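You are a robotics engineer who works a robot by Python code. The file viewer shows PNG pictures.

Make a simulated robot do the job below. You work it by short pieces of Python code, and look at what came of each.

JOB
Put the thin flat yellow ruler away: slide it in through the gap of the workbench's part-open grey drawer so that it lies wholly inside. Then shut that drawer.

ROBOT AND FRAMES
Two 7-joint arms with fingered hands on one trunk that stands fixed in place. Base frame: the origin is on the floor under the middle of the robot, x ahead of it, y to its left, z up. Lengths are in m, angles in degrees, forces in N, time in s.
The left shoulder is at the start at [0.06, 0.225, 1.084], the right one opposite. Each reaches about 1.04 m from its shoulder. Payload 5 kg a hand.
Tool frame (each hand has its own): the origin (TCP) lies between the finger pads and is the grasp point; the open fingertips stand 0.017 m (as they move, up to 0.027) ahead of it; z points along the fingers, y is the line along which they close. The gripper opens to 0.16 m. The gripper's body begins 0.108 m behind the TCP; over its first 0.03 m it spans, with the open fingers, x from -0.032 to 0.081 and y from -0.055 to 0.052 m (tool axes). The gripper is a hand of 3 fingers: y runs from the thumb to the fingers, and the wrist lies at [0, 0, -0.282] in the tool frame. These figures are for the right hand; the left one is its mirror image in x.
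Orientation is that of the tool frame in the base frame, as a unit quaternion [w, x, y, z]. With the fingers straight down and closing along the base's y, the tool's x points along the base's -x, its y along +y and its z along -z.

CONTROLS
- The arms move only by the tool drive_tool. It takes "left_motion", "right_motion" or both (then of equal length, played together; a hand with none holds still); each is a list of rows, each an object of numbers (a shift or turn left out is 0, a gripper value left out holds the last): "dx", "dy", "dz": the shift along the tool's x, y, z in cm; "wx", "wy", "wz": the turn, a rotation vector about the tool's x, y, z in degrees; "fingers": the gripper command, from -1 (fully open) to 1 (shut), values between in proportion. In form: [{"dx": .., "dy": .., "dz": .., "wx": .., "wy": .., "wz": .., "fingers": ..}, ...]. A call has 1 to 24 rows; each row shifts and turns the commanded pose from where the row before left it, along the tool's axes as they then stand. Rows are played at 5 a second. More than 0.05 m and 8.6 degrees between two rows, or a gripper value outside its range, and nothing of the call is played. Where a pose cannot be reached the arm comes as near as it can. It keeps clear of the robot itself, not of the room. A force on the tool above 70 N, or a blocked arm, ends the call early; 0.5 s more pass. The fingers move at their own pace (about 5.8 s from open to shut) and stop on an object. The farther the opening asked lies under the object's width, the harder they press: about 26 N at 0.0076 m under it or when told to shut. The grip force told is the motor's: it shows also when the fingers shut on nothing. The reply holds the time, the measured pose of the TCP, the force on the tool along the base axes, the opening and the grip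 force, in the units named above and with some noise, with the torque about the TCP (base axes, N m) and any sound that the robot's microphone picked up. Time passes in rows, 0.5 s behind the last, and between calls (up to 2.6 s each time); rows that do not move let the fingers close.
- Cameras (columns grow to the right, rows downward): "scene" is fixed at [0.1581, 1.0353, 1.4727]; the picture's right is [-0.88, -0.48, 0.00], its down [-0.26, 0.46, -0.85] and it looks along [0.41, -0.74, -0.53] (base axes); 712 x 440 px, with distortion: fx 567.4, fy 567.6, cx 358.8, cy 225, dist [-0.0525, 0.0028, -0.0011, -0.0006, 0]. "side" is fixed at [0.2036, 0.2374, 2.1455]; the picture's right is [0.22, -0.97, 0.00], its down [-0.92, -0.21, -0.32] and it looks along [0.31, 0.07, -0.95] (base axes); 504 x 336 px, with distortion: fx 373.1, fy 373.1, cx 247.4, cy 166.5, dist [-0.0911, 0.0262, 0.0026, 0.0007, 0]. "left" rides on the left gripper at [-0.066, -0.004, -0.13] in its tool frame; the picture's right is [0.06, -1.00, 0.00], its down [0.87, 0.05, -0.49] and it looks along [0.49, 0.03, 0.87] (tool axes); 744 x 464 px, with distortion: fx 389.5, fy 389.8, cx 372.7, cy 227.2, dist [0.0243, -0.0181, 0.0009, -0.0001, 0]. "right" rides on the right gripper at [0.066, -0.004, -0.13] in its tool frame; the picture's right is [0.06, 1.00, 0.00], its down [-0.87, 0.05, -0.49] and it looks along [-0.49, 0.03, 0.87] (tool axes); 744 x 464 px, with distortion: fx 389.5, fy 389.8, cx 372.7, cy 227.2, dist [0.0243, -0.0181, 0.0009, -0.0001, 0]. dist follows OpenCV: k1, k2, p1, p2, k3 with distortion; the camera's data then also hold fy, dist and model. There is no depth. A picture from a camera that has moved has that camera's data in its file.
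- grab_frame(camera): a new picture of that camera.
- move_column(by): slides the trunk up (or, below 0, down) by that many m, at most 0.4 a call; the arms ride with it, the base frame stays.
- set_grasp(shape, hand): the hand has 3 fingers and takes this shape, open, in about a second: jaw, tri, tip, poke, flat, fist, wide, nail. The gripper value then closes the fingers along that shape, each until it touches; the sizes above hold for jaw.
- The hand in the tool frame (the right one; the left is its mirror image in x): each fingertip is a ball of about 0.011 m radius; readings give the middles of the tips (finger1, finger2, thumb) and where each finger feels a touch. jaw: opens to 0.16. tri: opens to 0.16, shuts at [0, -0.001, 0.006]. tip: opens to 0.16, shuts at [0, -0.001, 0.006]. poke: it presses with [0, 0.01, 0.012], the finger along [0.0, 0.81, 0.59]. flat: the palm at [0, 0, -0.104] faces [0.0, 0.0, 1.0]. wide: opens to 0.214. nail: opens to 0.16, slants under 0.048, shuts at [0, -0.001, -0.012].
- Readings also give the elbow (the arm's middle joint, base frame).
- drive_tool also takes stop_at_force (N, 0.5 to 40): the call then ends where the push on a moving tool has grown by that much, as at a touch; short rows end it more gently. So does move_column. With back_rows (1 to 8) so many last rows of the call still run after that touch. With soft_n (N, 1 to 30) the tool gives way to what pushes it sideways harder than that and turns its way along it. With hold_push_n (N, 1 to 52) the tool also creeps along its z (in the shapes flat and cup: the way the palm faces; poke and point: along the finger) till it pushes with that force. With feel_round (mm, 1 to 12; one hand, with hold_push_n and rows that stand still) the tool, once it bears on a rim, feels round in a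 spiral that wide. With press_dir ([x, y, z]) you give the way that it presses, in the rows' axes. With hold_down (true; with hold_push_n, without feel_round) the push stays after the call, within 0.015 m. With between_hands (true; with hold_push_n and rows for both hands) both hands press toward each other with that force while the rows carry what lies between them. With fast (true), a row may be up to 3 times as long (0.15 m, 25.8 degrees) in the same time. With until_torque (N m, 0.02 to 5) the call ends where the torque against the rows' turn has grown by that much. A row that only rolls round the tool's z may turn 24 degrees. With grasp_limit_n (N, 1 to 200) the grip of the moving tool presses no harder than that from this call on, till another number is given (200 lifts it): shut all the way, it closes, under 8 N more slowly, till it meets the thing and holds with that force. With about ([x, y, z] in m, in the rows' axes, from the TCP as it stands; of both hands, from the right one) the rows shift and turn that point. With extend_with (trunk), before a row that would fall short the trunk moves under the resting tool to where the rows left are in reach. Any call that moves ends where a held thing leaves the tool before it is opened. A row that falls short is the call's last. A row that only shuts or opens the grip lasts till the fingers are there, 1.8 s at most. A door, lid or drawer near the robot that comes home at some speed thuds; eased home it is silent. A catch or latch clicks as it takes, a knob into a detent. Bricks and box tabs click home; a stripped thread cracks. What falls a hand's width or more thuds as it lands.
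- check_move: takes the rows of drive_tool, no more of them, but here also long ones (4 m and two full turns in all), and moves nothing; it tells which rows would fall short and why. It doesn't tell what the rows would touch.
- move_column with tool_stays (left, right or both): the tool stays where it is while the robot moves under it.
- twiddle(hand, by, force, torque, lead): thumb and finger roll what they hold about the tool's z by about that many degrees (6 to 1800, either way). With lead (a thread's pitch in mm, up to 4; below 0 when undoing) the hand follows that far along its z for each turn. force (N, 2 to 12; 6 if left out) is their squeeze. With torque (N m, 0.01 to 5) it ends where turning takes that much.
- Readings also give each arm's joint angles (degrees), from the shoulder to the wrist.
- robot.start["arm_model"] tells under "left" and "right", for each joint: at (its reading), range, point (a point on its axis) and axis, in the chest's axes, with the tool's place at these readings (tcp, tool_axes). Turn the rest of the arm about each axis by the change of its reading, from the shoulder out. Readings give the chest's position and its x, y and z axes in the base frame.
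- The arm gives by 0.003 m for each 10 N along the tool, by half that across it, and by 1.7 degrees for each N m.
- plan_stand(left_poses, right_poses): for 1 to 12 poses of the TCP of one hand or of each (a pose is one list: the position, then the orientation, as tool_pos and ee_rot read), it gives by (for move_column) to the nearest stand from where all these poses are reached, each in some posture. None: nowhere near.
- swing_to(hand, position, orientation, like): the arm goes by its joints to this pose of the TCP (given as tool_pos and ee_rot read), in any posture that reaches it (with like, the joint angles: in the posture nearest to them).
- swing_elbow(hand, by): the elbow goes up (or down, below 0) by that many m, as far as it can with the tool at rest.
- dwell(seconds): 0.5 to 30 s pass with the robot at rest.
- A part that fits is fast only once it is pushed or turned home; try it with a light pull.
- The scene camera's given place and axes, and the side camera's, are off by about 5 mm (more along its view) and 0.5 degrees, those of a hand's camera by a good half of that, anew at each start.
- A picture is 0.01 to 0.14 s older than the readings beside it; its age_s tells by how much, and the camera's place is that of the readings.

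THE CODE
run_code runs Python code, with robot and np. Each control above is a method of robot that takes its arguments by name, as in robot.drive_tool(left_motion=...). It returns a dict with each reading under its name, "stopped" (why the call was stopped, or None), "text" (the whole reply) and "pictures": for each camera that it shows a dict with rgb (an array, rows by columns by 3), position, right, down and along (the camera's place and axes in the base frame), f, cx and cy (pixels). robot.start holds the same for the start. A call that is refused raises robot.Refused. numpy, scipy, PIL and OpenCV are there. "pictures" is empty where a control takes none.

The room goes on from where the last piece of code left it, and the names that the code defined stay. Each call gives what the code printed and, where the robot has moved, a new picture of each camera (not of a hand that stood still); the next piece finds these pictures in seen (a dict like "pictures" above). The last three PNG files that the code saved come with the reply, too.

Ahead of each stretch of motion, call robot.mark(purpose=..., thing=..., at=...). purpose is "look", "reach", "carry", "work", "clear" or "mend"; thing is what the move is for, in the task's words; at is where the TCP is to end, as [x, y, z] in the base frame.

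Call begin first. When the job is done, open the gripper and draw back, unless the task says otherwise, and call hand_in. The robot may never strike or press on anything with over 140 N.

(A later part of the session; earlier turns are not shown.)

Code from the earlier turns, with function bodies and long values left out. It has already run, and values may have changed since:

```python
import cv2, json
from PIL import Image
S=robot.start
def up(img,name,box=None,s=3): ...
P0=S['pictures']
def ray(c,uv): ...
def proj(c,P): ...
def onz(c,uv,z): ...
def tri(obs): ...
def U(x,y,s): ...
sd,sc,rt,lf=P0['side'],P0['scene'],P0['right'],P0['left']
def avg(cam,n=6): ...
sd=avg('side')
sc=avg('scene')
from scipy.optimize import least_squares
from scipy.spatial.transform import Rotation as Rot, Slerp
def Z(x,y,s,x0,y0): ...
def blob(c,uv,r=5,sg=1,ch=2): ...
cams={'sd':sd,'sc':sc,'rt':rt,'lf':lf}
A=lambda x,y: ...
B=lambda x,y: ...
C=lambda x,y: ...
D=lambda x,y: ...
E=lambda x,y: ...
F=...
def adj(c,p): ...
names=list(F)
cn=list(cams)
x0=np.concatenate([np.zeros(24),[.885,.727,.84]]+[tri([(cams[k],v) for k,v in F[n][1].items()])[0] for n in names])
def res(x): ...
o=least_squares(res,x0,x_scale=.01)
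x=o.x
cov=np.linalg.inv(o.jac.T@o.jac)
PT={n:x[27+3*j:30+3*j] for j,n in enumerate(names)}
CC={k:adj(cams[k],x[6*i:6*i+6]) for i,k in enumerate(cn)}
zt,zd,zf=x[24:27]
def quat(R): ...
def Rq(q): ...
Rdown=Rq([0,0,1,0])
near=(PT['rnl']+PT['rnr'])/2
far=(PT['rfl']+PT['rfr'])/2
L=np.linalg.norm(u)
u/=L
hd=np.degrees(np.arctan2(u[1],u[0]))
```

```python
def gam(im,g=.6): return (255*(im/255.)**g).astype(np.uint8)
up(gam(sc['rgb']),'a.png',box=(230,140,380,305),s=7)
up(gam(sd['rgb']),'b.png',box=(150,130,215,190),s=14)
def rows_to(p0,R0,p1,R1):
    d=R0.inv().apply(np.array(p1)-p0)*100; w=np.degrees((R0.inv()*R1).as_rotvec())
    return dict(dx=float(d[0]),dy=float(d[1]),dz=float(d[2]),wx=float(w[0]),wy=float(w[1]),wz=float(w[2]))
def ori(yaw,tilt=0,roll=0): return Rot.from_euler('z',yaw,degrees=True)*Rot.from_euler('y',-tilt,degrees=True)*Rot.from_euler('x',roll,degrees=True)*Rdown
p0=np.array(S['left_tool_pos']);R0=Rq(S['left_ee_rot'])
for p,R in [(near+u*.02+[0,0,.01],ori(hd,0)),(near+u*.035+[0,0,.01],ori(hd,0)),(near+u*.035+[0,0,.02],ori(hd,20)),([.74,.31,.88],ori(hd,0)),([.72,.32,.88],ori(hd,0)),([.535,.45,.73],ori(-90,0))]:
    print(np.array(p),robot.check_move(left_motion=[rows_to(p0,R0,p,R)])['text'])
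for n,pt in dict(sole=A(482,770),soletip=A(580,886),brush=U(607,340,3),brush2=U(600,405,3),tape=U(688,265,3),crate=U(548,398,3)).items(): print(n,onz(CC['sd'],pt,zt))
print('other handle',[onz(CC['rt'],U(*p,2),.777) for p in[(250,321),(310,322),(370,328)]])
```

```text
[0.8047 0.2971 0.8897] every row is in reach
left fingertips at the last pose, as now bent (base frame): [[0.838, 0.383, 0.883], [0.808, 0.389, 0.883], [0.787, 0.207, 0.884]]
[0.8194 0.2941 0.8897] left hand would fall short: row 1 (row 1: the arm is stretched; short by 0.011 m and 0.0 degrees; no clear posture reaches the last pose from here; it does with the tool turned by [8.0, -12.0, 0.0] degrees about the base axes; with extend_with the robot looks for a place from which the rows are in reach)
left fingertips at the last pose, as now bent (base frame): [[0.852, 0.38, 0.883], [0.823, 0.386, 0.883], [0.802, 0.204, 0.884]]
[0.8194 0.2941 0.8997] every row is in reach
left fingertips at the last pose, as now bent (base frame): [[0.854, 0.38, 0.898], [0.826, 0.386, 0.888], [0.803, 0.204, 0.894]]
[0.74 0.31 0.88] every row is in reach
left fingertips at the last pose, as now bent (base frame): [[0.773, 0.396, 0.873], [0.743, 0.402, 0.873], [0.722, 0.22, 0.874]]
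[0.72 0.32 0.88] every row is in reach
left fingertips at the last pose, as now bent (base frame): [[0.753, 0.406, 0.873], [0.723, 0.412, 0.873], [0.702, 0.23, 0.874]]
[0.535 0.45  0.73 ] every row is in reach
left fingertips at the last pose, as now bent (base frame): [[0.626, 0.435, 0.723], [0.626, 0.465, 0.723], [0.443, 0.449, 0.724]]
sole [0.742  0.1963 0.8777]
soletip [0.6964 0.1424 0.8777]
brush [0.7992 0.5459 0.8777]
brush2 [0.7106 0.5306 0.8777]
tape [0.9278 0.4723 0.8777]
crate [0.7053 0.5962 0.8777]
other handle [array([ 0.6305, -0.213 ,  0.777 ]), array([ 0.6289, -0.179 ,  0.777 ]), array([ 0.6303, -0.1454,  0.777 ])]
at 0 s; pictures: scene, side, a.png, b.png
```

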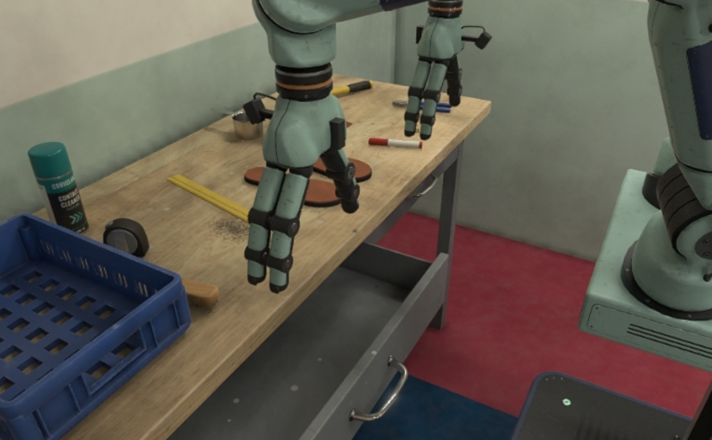

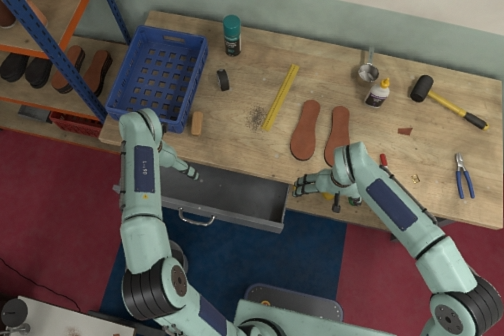

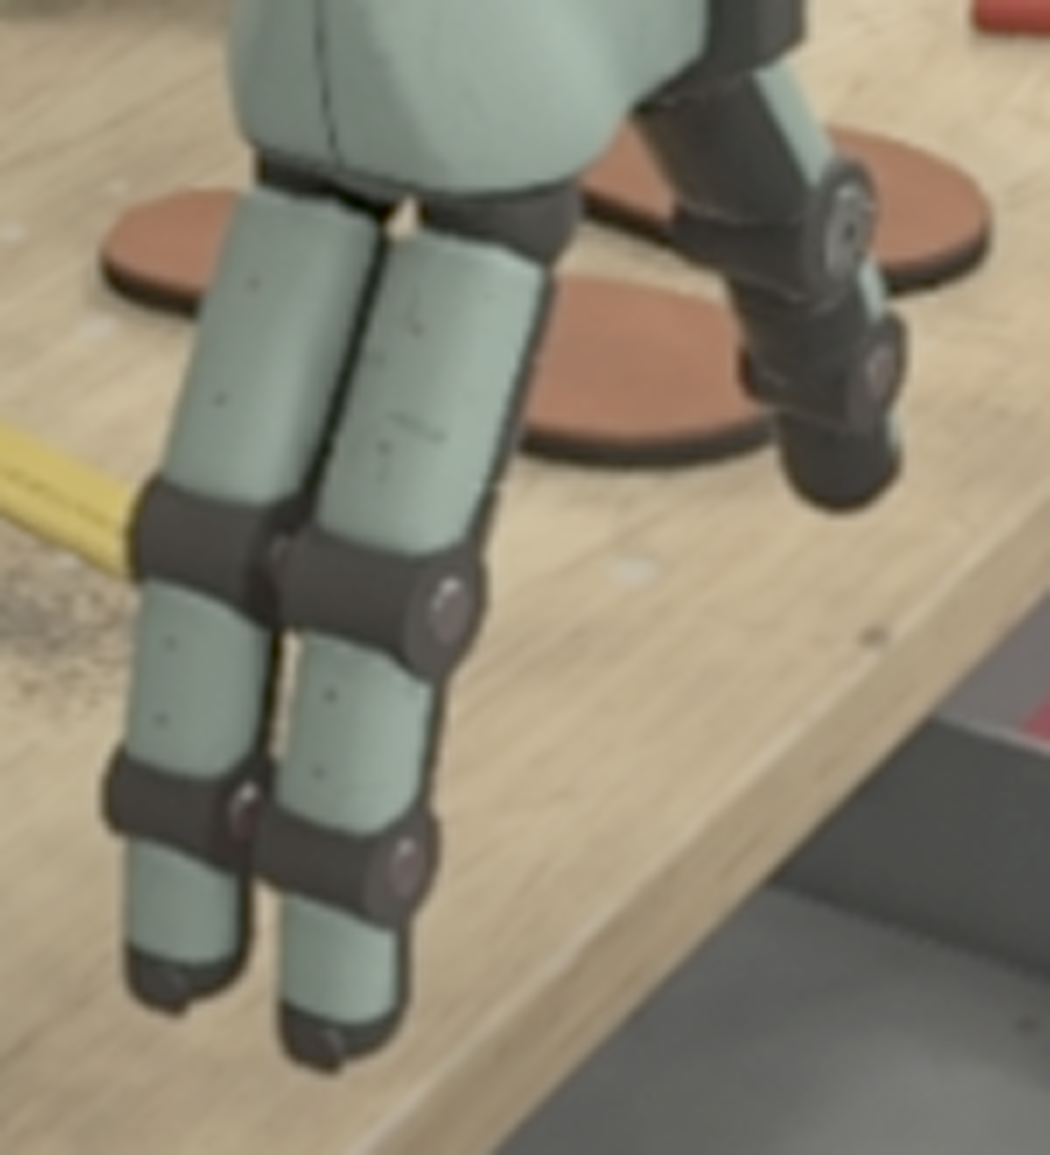

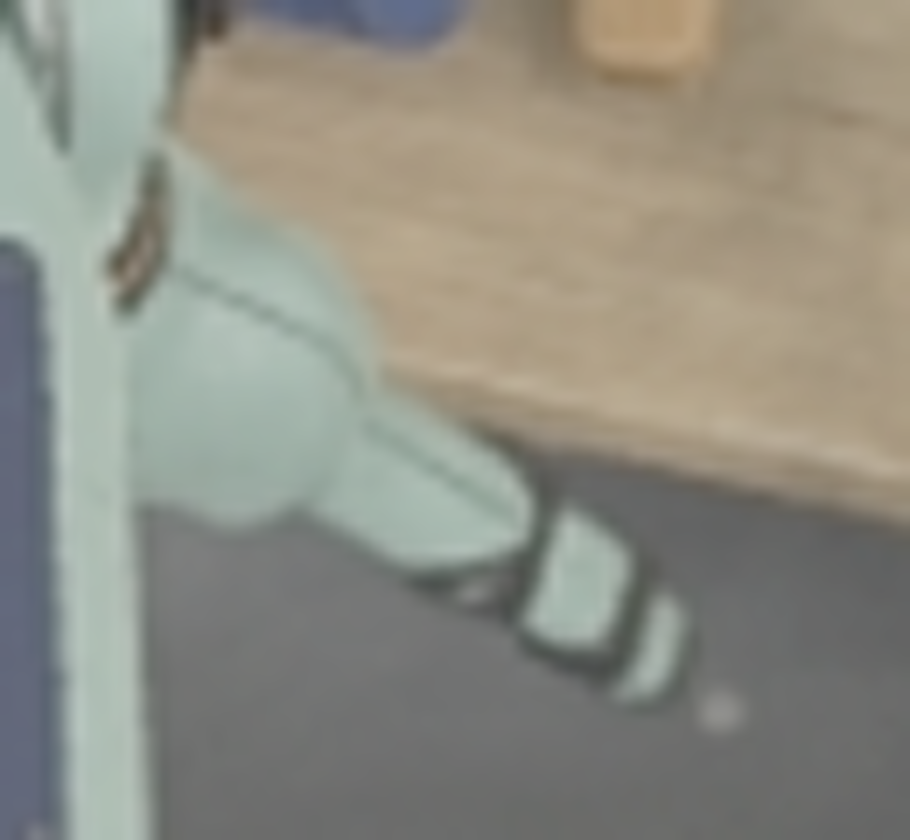

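```python
def show(r):
    print('\n'.join(l for l in r['text'].split('\n') if not l.startswith('right_') and not l.startswith('chest axes')))
def pose(r): return np.array(r['left_tool_pos']),Rq(r['left_ee_rot'])
def fv(w): return float(1-2*w/.16)
def ease(t): return t*t*(3-2*t)
def bez(P,t):
    P=[np.array(p,float) for p in P]
    while len(P)>1: P=[a*(1-t)+b*t for a,b in zip(P[:-1],P[1:])]
    return P[0]
def mkrows(p0,R0,poses,f=None):
    rows=[]
    for p,R in poses:
        r=rows_to(p0,R0,p,R)
        if f is not None: r['fingers']=f
        rows.append(r);p0,R0=np.array(p),R
    return rows
def path(p0,R0,ctrl,R1,n,rt=(0,1)):
    sl=Slerp([0,1],Rot.concatenate([R0,R1]));out=[]
    for i in range(1,n+1):
        t=i/n; out.append((bez([p0]+list(ctrl),ease(t)),sl(ease(float(np.clip((t-rt[0])/(rt[1]-rt[0]),0,1))))))
    return out
def mx(rows): return max(np.linalg.norm([r['dx'],r['dy'],r['dz']]) for r in rows),max(np.linalg.norm([r['wx'],r['wy'],r['wz']]) for r in rows)
dragpt=near+u*.09
robot.mark(purpose='reach',thing='yellow ruler',at=[0.87,0.25,0.90])
r=robot.set_grasp(shape='nail',hand='left'); show(r)
```

```text
t: 0.9
left_tool_pos: [0.4936, 0.5524, 1.0916]
left_ee_rot: [0.0, 0.001, 1.0, 0.0]
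left_ft_force: [-0.4, -0.3, 1.1]
left_moment: [0.02, 0.0, 0.02]
left_gripper_width: 0.1598
left_grip_force: 0.1
left_shape: nail
left_fingertips: [[-0.0146, 0.0907, 0.0063], [0.0154, 0.0912, 0.006], [0.0003, -0.0928, 0.0041]]
left_joint angles: [21.0, 12.6, -5.9, 83.8, -43.5, 89.4, 40.3]
left_elbow: [0.1745, 0.4008, 1.4275]
trunk travel left (down, up): [-0.472, 0.118]
chest position: [0.0001, 0.0001, 1.0857]
at 1 s; pictures: scene, side
```

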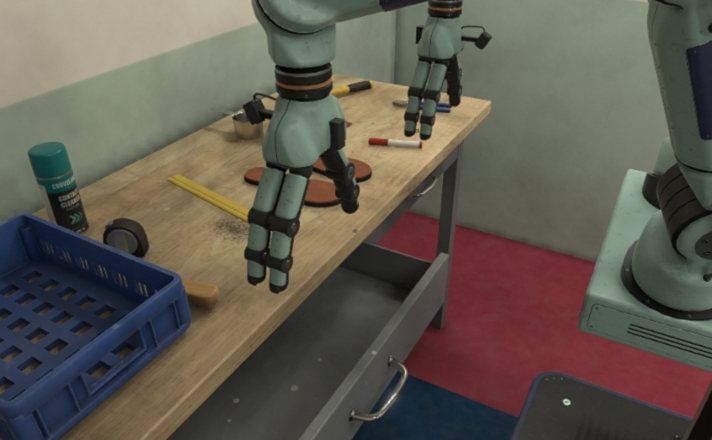

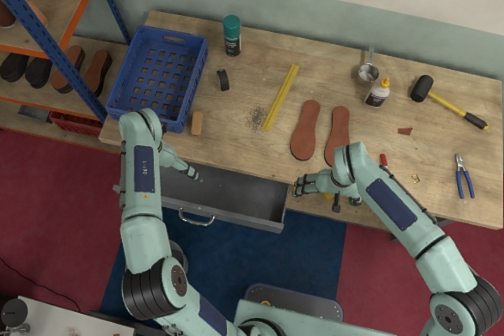

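```python
p0,R0=pose(r)
Rd=ori(hd,25,-4)
tip2=np.array([.015,.0385,.006])
ptouch=dragpt+[0,0,.011]-Rd.apply(tip2)
ph=ptouch+[0,0,.035]
ps=path(p0,R0,[[.72,.38,1.08],ph+[-.01,.01,.07],ph],Rd,19)
rows=mkrows(p0,R0,ps,fv(.055)); print(mx(rows),ph)
c=robot.check_move(left_motion=rows); print(c['text'])
if 'every row' in c['text']:
    robot.mark(purpose='reach',thing='yellow ruler',at=[float(v) for v in ptouch])
    r=robot.drive_tool(left_motion=rows); show(r)
```

```text
(np.float64(4.928042347220935), np.float64(2.2123204563789867)) [0.8755 0.244  0.9399]
every row is in reach
left fingertips at the last pose, as now bent (base frame): [[0.912, 0.329, 0.934], [0.885, 0.334, 0.922], [0.857, 0.154, 0.94]]
t: 5.2
left_tool_pos: [0.8754, 0.2434, 0.9395]
left_ee_rot: [0.213, 0.103, 0.97, -0.056]
left_ft_force: [0.1, -0.7, -0.3]
left_moment: [-0.01, 0.0, 0.01]
left_gripper_width: 0.055
left_grip_force: 0.1
left_shape: nail
left_fingertips: [[-0.0154, 0.0383, -0.0067], [0.0155, 0.0377, -0.0067], [0.0002, -0.0401, -0.0081]]
left_joint angles: [4.9, 56.0, 7.8, 51.7, -35.9, 58.0, 66.4]
left_elbow: [0.4155, 0.3133, 1.2553]
left joints allow a turn about the tool's z of: [250.0, -140.0]
trunk travel left (down, up): [-0.472, 0.118]
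chest position: [0.0003, -0.0, 1.0858]
at 5 s; pictures: scene, left, side
```

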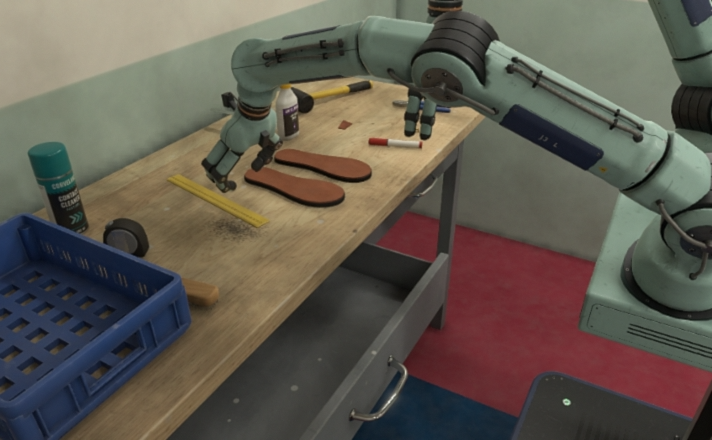

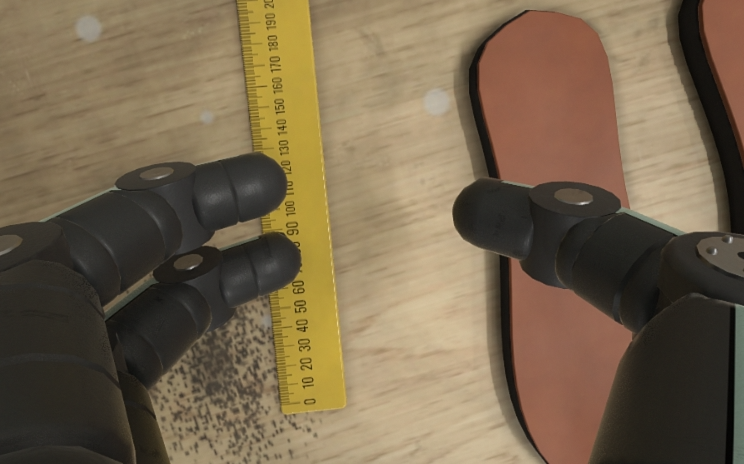

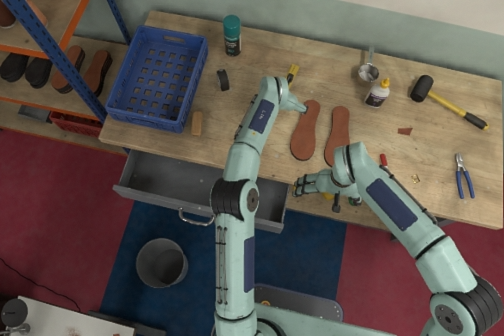

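```python
L1=avg('left',4); SC1=avg('scene',4); r1=r
up(gam(L1['rgb']),'a.png',s=2)
up(gam(SC1['rgb']),'b.png',box=(160,90,300,240),s=7)
up(gam(L1['rgb']),'c.png',box=(140,120,380,430),s=4)
print({k:v for k,v in L1.items() if k!='rgb'})
for n,uv in dict(s1=(89,28),s2=(436,101),rnl=(283,414),rnr=(346,407)).items(): print(n,onz(L1,uv,PT[n][2]),PT[n])
```

```text
{'position': array([0.8825, 0.247 , 1.0864]), 'right': array([-0.2777, -0.96  ,  0.0369]), 'down': array([-0.9574,  0.2797,  0.0726]), 'along': array([-0.08  , -0.0152, -0.9967]), 'f': 389.5, 'cx': 372.7, 'cy': 227.2, 'fy': 389.8, 'dist': array([ 0.0243, -0.0181,  0.0009, -0.0001,  0.    ]), 'model': 'radial', 'age_s': 0.043}
s1 [1.002  0.3527 0.8777] [0.9994 0.3495 0.8777]
s2 [0.9204 0.1932 0.8777] [0.9204 0.1957 0.8777]
rnl [0.782  0.3189 0.8798] [0.7883 0.3174 0.8798]
rnr [0.7754 0.2852 0.8796] [0.7819 0.2846 0.8796]
at 5 s; pictures: a.png, b.png, c.png
```

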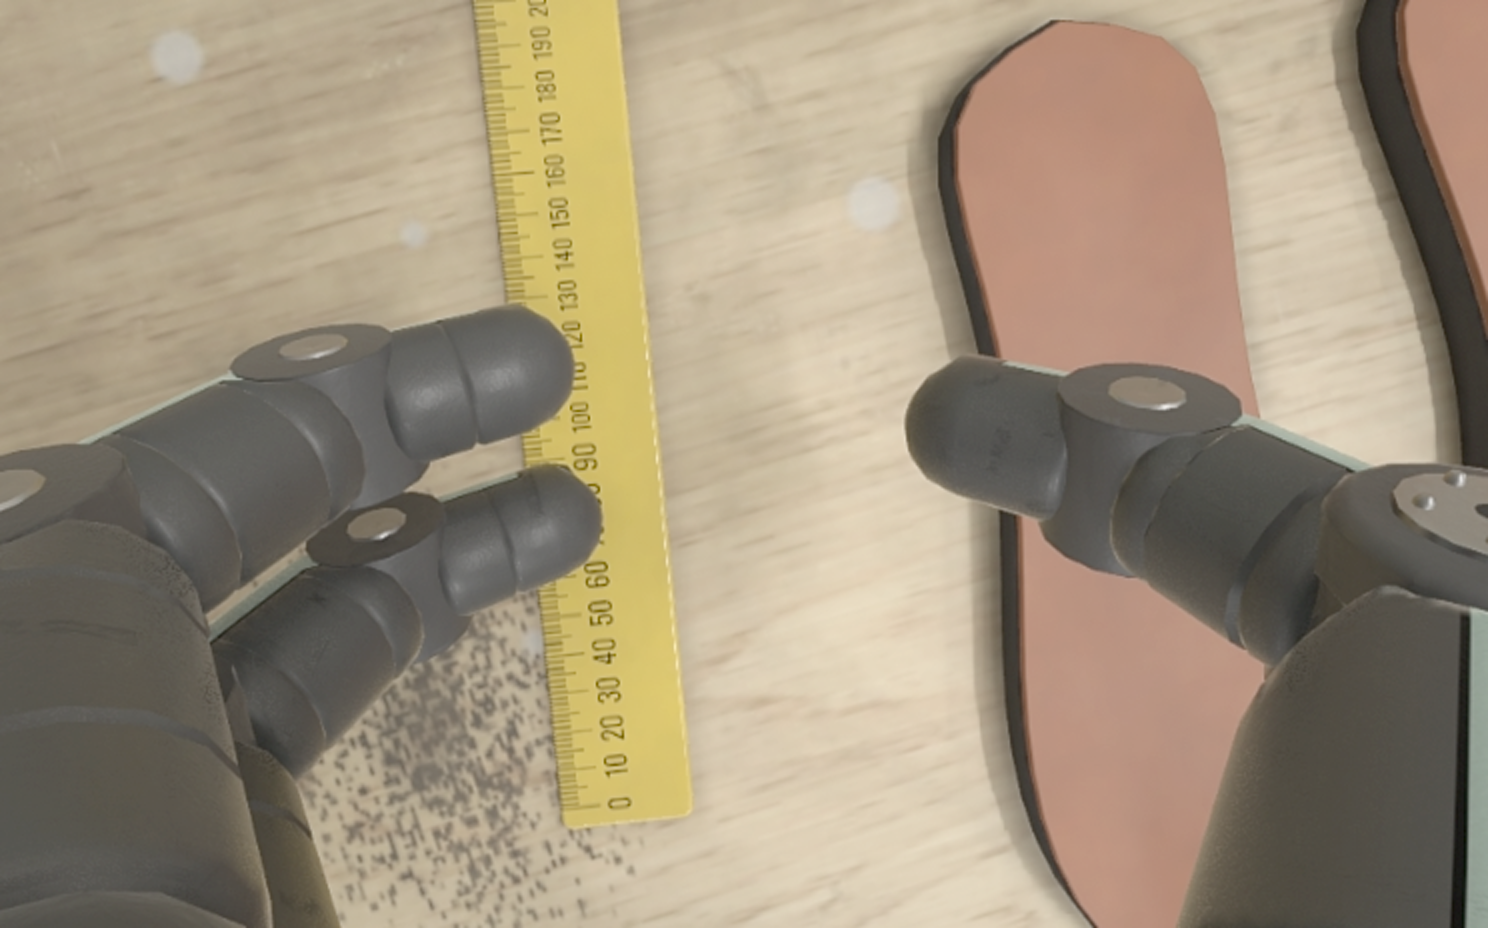

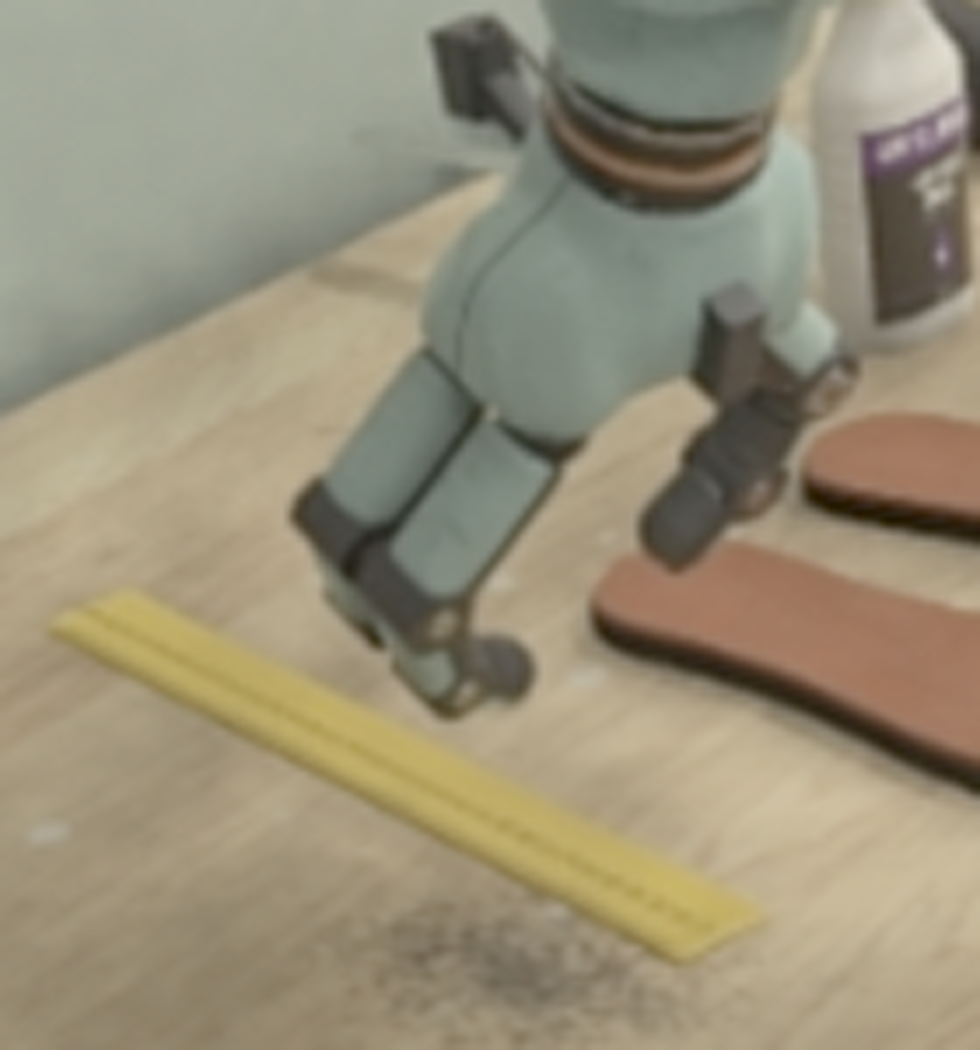

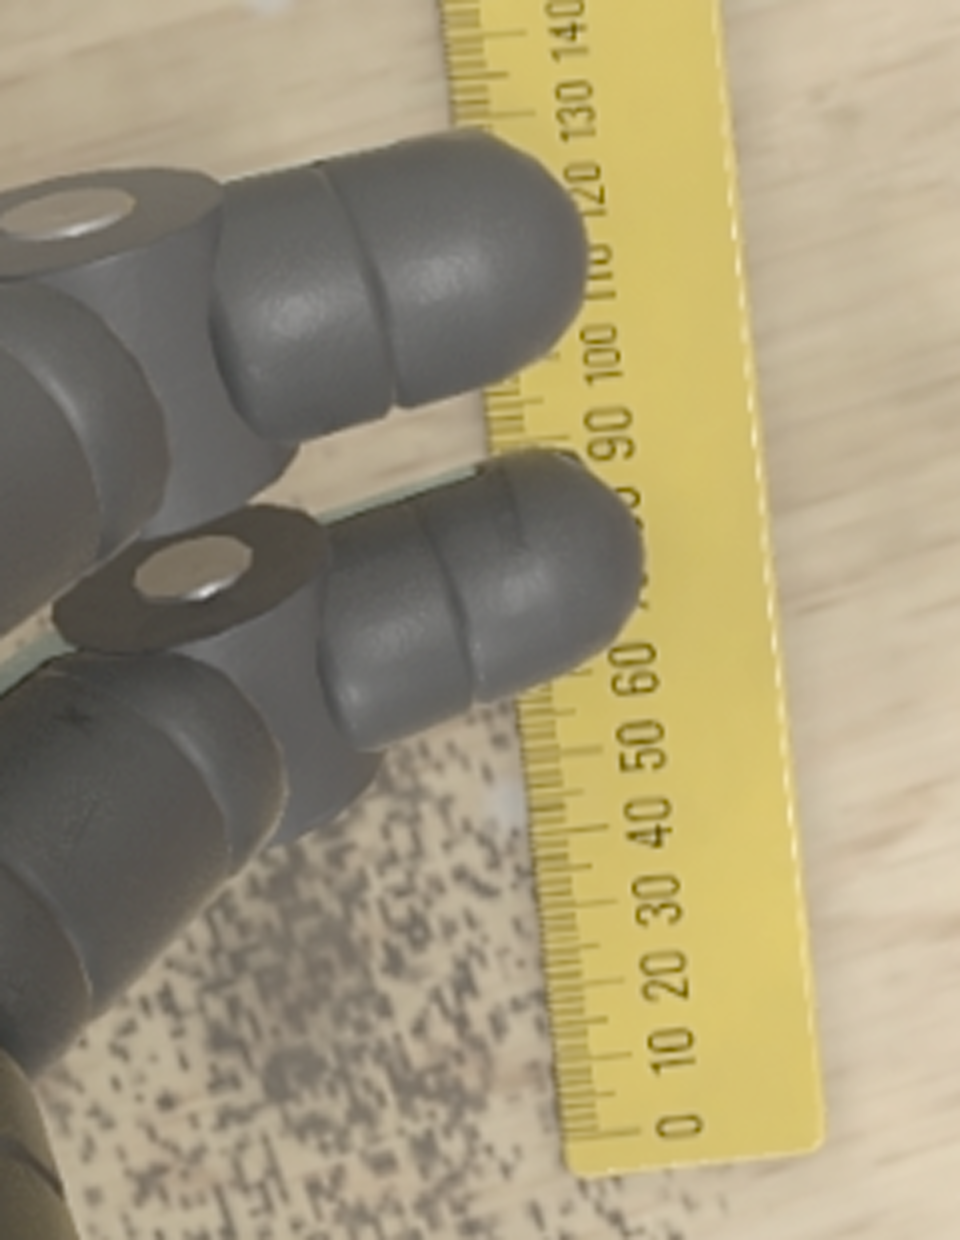

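```python
def sil(c,P,rad,n=60):
    d=P-np.array(c['position']);D_=np.linalg.norm(d);d/=D_
    a=np.cross(d,[0,0.3,1]);a/=np.linalg.norm(a);b=np.cross(d,a)
    t=np.linspace(0,2*np.pi,n)[:,None];s=rad/D_
    return proj(c,np.array(c['position'])+d*np.sqrt(1-s*s)+s*(np.cos(t)*a+np.sin(t)*b))
def draw(c,curves,name,s=2,box=None,g=.7):
    im=cv2.resize(gam(c['rgb'],g),None,fx=s,fy=s,interpolation=cv2.INTER_CUBIC)
    for cv in curves: cv2.polylines(im,[np.round(((np.array(cv)+.5)*s-.5)*16).astype(np.int32)],False,(255,0,0),1,cv2.LINE_AA,4)
    if box: im=im[box[1]*s:box[3]*s,box[0]*s:box[2]*s]
    Image.fromarray(im).save(name)
p1,R1=pose(r1)
tips=p1+R1.apply(np.array(r1['left_fingertips']))
draw(L1,[sil(L1,t,.011) for t in tips],'a.png',s=4,box=(200,130,540,310))
pS,RS=pose(S); tips0=pS+RS.apply(np.array(S['left_fingertips']))
draw(lf,[sil(lf,t,.011) for t in tips0],'b.png',s=2)
G=lambda x,y:Z(x,y,4,140,120)
for z in(.88,.885,.89):
    a=onz(L1,G(635,1133),z);b=onz(L1,G(535,114),z);print(z,np.linalg.norm(a-b),np.linalg.norm(onz(L1,G(566,1130),z)-onz(L1,G(823,1105),z)))
print('sole edge',[onz(L1,U(*p,2),.893) for p in[(940,150),(975,340),(1001,520),(1004,680),(1030,840),(1075,925)]])
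```

```text
0.88 0.13700902626762457 0.034828440587954104
0.885 0.13369000915842816 0.033984728364408794
0.89 0.13037099204923183 0.033141016140863296
sole edge [array([0.9252, 0.178 , 0.893 ]), array([0.8785, 0.1814, 0.893 ]), array([0.833 , 0.1866, 0.893 ]), array([0.7929, 0.1965, 0.893 ]), array([0.7499, 0.2009, 0.893 ]), array([0.7241, 0.1954, 0.893 ])]
at 5 s; pictures: a.png, b.png
```

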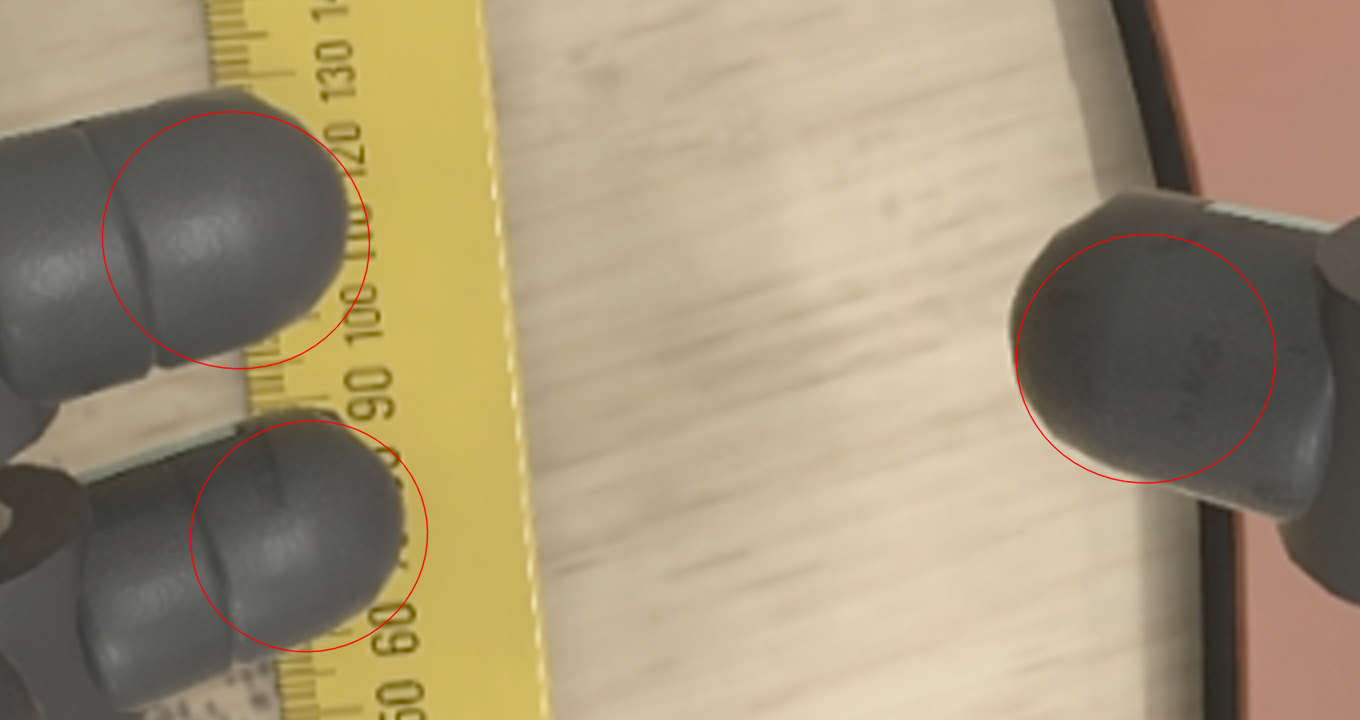

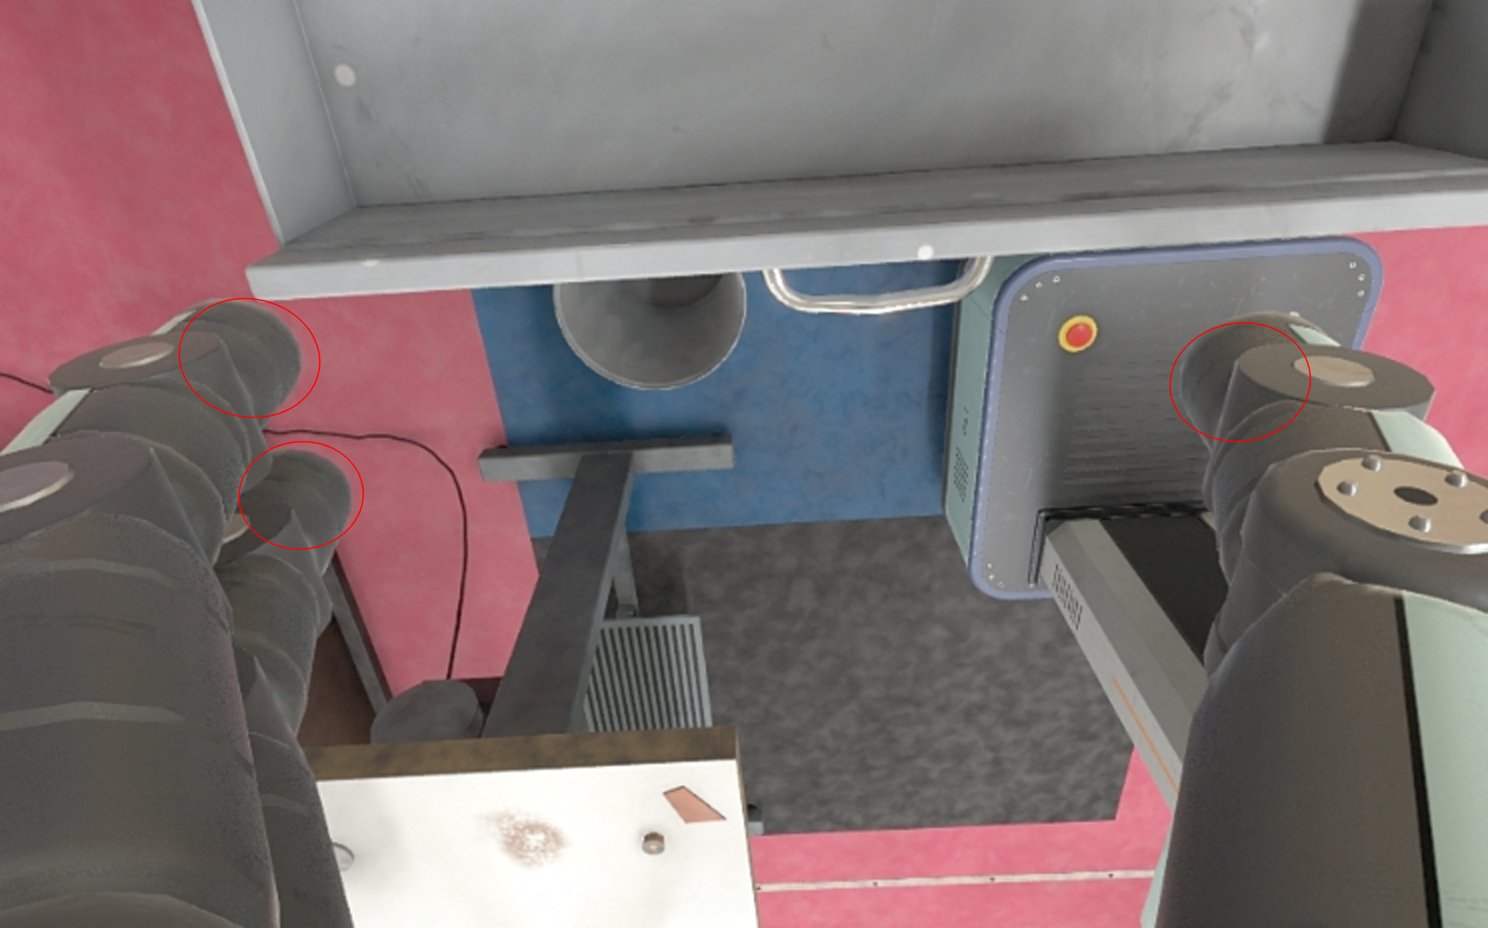

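```python
zr=.886
off=np.array([3.,4.])  # px, from the fingertips' outlines
e=[onz(L1,np.array(uv)+off,zr) for uv in[(283,414),(346,407),U(473,0,2),U(616,0,2)]]
near=(e[0]+e[1])/2; u=(e[2]-e[0])+(e[3]-e[1]); u/=np.linalg.norm(u); hd=np.degrees(np.arctan2(u[1],u[0])); v=np.array([-u[1],u[0],0]); print(near,hd)
dragpt=near+u*.09+v*.002
p0,R0=pose(r)
Rd=ori(hd,25,-1); tip2=np.array([.015,.048,.006])
ptouch=dragpt+[0,0,.011]-Rd.apply(tip2)
ps=path(p0,R0,[ptouch+[0,0,.009]],Rd,5)+[(ptouch+[0,0,.009-.0015*i],Rd) for i in range(1,15)]
rows=mkrows(p0,R0,ps,fv(.074)); print(p0,ptouch, 'thumb',ptouch+Rd.apply([0,-.049,.005]))
robot.mark(purpose='reach',thing='yellow ruler',at=[float(a) for a in ptouch])
r=robot.drive_tool(left_motion=rows,stop_at_force=2.5); show(r)
p,R=pose(r); print(p+R.apply(np.array(r['left_fingertips'])))
```

```text
[0.7793 0.2995 0.886 ] -11.057672026740704
[0.8754 0.2434 0.9395] [0.8693 0.2351 0.9095] thumb [0.8616 0.1866 0.9058]
t: 8.3
left_tool_pos: [0.8689, 0.2359, 0.9123]
left_ee_rot: [0.213, 0.097, 0.972, -0.032]
left_ft_force: [-0.2, 0.8, 1.9]
left_moment: [-0.11, 0.07, -0.01]
left_gripper_width: 0.0739
left_grip_force: 0.0
left_shape: nail
left_fingertips: [[-0.0155, 0.0474, 0.0063], [0.015, 0.0477, 0.0056], [-0.0005, -0.0496, 0.0054]]
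left_touch: [-, -, [0.0065, -0.0549, 0.0178]]
left_joint angles: [3.1, 55.9, 5.0, 57.1, -36.8, 51.6, 72.9]
left_elbow: [0.4125, 0.3055, 1.2599]
left joints allow a turn about the tool's z of: [250.0, -140.0]
trunk travel left (down, up): [-0.472, 0.118]
chest position: [-0.0001, -0.0, 1.0858]
stopped in row 12 (left hand): the force on the tool changed by as much as was asked; the commanded pose now lies on the row's line, as far along as the tool got
[[0.8948 0.2789 0.9121]
 [0.8675 0.2846 0.8999]
 [0.8615 0.1867 0.9086]]
at 8 s; pictures: scene, left, side
```

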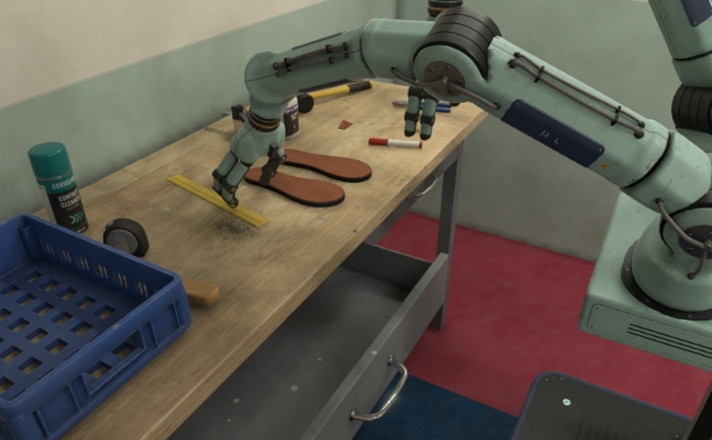

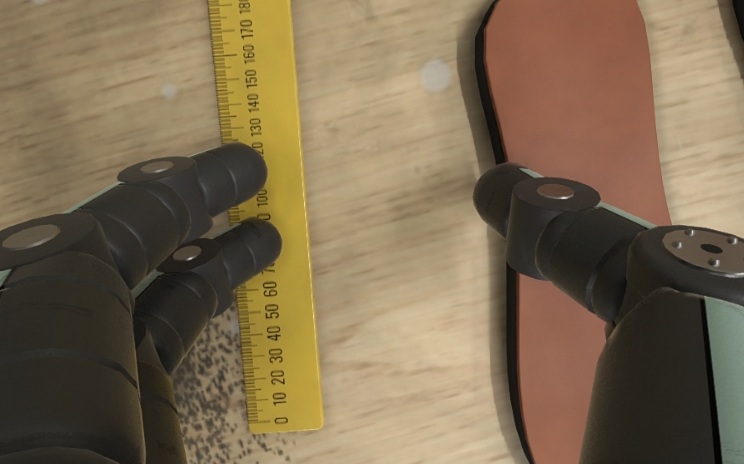

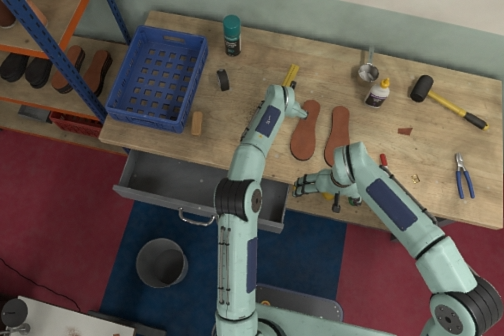

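```python
L2=avg('left',4); r2=r
up(gam(L2['rgb'],.8),'a.png',box=(180,0,380,464),s=3)
def ymask(c):
    h=cv2.cvtColor(c['rgb'],cv2.COLOR_RGB2HSV)
    return ((h[...,0]>18)&(h[...,0]<32)&(h[...,1]>140)&(h[...,2]>80)).astype(np.uint8)
for c,pts in((L1,[(283,414),(346,407)]),(L2,[(250,433),(324,429)])):
    print([onz(c,np.array(q)+off,zr) for q in pts])
print(tri([(L1,np.array((436,101))+off),(L2,np.array((436,75))+off)]), 'sole',onz(L1,(468.5,75),.89),onz(L2,(475,50),.89))
p0,R0=pose(r)
for s_ in(.022,.026,.03,.034):
    for tl in (0,1):
        g=near+u*s_
        print(s_,tl,robot.check_move(left_motion=mkrows(p0,R0,[(g+[0,0,.02],ori(hd,tl)),(g,ori(hd,tl))]))['text'].split('\n')[0][:150])
```

```text
[array([0.7825, 0.3158, 0.886 ]), array([0.7762, 0.2831, 0.886 ])]
[array([0.7838, 0.3185, 0.886 ]), array([0.7767, 0.2847, 0.886 ])]
(array([0.9128, 0.2002, 0.9091]), [0.0003, 0.0003]) sole [0.9259 0.1775 0.89  ] [0.925  0.1782 0.89  ]
0.022 0 every row is in reach
0.022 1 every row is in reach
0.026 0 every row is in reach
0.026 1 every row is in reach
0.03 0 every row is in reach
0.03 1 every row is in reach
0.034 0 left hand would fall short: row 1 (row 1: the arm is stretched; short by 0.004 m and 1.0 degrees; another posture of the arm reaches the last pose; wi
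0.034 1 every row is in reach
at 8 s; pictures: scene, side, a.png
```

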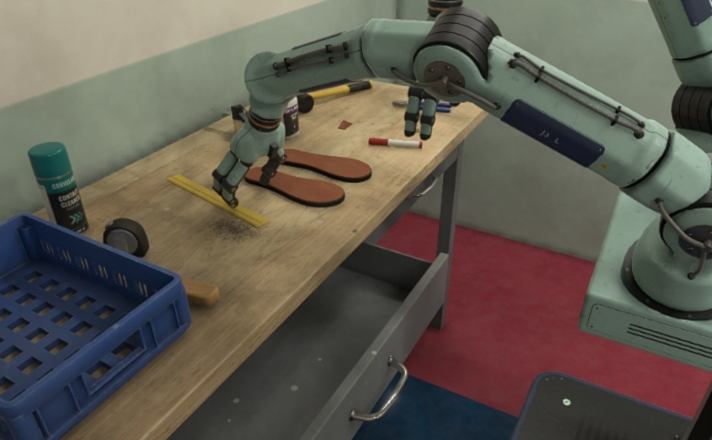

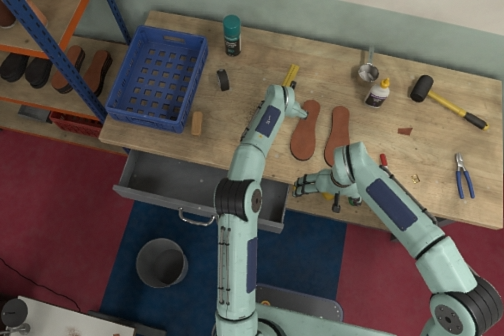

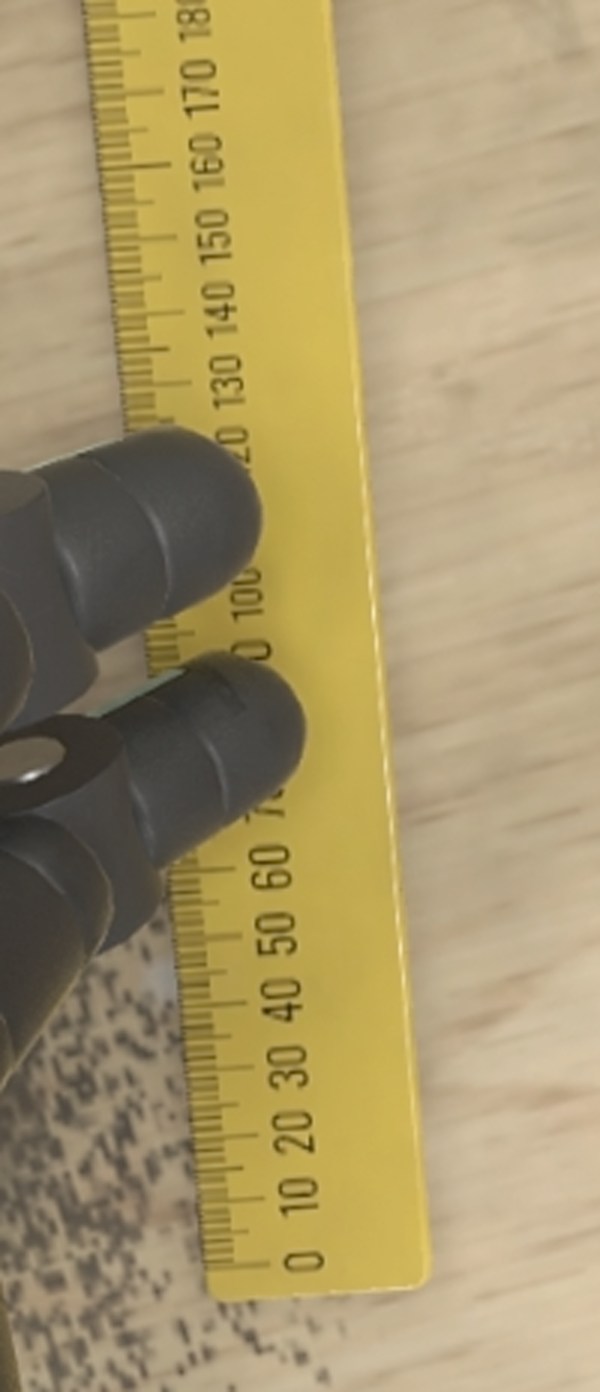

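```python
near=np.array([.780,.3005,zr])
g=near+u*.025; Rg=ori(hd,.6)
ph=g+[0,0,.02]
ps=path(p0,R0,[p0+[0,.005,.03],ph+[0,0,.025],ph],Rg,9,rt=(.15,1))
rows=mkrows(p0,R0,ps,fv(.044)); rows[0].pop('fingers'); print(mx(rows))
c=robot.check_move(left_motion=rows); print(c['text'])
if 'every row' in c['text']:
    robot.mark(purpose='mend',thing='yellow ruler',at=[float(a) for a in ph])
    r=robot.drive_tool(left_motion=rows); show(r)
    p,R=pose(r); print(p-ph,np.degrees((R*Rg.inv()).as_rotvec())); print(p+R.apply(np.array(r['left_fingertips'])))
```

```text
(np.float64(2.137571232453229), np.float64(4.697875276393318))
every row is in reach
left fingertips at the last pose, as now bent (base frame): [[0.829, 0.34, 0.899], [0.8, 0.346, 0.899], [0.796, 0.248, 0.899]]
t: 11.3
left_tool_pos: [0.8055, 0.2961, 0.9042]
left_ee_rot: [0.007, 0.094, 0.996, 0.001]
left_ft_force: [0.6, 0.1, 0.1]
left_moment: [-0.02, -0.04, -0.02]
left_gripper_width: 0.0428
left_grip_force: 0.0
left_shape: nail
left_fingertips: [[-0.0147, 0.0322, -0.0115], [0.0144, 0.0319, -0.0129], [0.0004, -0.0341, -0.0131]]
left_joint angles: [1.5, 68.2, -4.6, 27.1, -46.7, 99.9, 46.9]
left_elbow: [0.446, 0.2737, 1.1858]
left joints allow a turn about the tool's z of: [220.0, -130.0]
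trunk travel left (down, up): [-0.472, 0.118]
chest position: [0.0002, -0.0, 1.0858]
[ 0.001   0.0004 -0.0018] [ 0.1504 -0.22    0.2757]
[[0.8258 0.325  0.916 ]
 [0.7971 0.3301 0.917 ]
 [0.7985 0.2627 0.9172]]
at 11 s; pictures: scene, left, side
```

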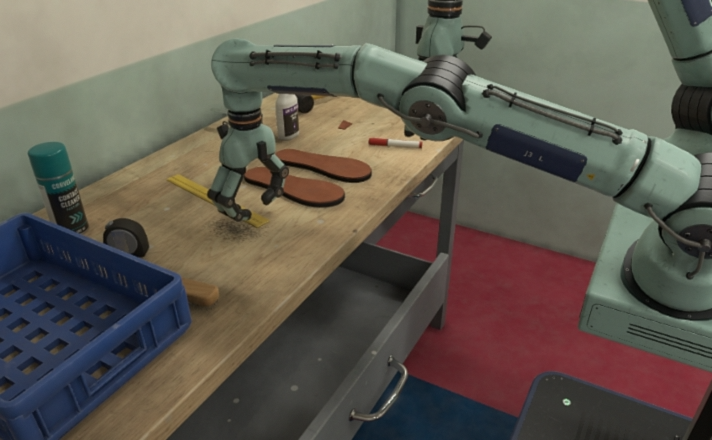

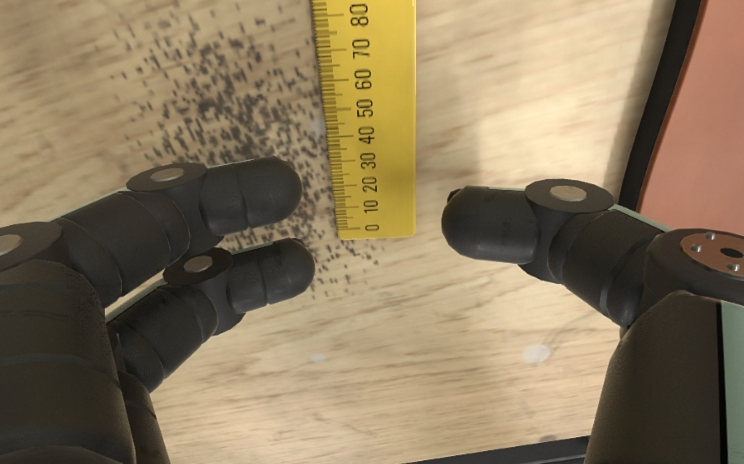

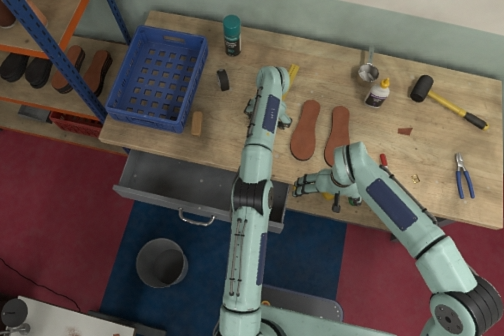

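```python
def look(cam='left',n=6):
    rs=[robot.grab_frame(camera=cam) for i in range(n)]; fr=[q['pictures'][cam] for q in rs]
    c=dict(fr[-1]); c['rgb']=np.mean([f['rgb'].astype(float) for f in fr],0).round().astype(np.uint8)
    for k in('position','right','down','along'): c[k]=np.mean([f[k] for f in fr],0)
    if 'left_tool_pos' in rs[0]:
        c['p']=np.mean([q['left_tool_pos'] for q in rs],0); c['R']=Rot.concatenate([Rq(q['left_ee_rot']) for q in rs]).mean(); c['tips']=np.mean([q['left_fingertips'] for q in rs],0)
    c['rs']=rs
    return c
L3=look(); print(L3['rs'][0]['text'][:300]); print([q['pictures']['left']['position'] for q in L3['rs']])
up(gam(L3['rgb'],.8),'a.png',box=(200,0,540,320),s=4)
p,R=(L3['p'],L3['R']) if 'p' in L3 else pose(r)
for z in(.883,.886,.889):
    print(z,[R.inv().apply(onz(L3,np.array(q)+off,z)-p) for q in[(339,240),(415,237),(312,0),(415,0)]])
```

```text
taken
[array([0.8689, 0.28  , 1.0352]), array([0.8689, 0.28  , 1.0352]), array([0.8689, 0.28  , 1.0352]), array([0.8689, 0.28  , 1.0352]), array([0.8689, 0.28  , 1.0352]), array([0.8689, 0.28  , 1.0352])]
0.883 [array([0.0263, 0.0163, 0.0209]), array([ 0.0268, -0.0183,  0.0208]), array([-0.0686,  0.0159,  0.0222]), array([-0.0664, -0.0189,  0.0221])]
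0.886 [array([0.0245, 0.0159, 0.0179]), array([ 0.025 , -0.018 ,  0.0178]), array([-0.0686,  0.0155,  0.0192]), array([-0.0665, -0.0186,  0.0191])]
0.889 [array([0.0226, 0.0156, 0.0149]), array([ 0.0231, -0.0177,  0.0148]), array([-0.0686,  0.0151,  0.0162]), array([-0.0665, -0.0183,  0.0161])]
at 11 s; pictures: a.png
```

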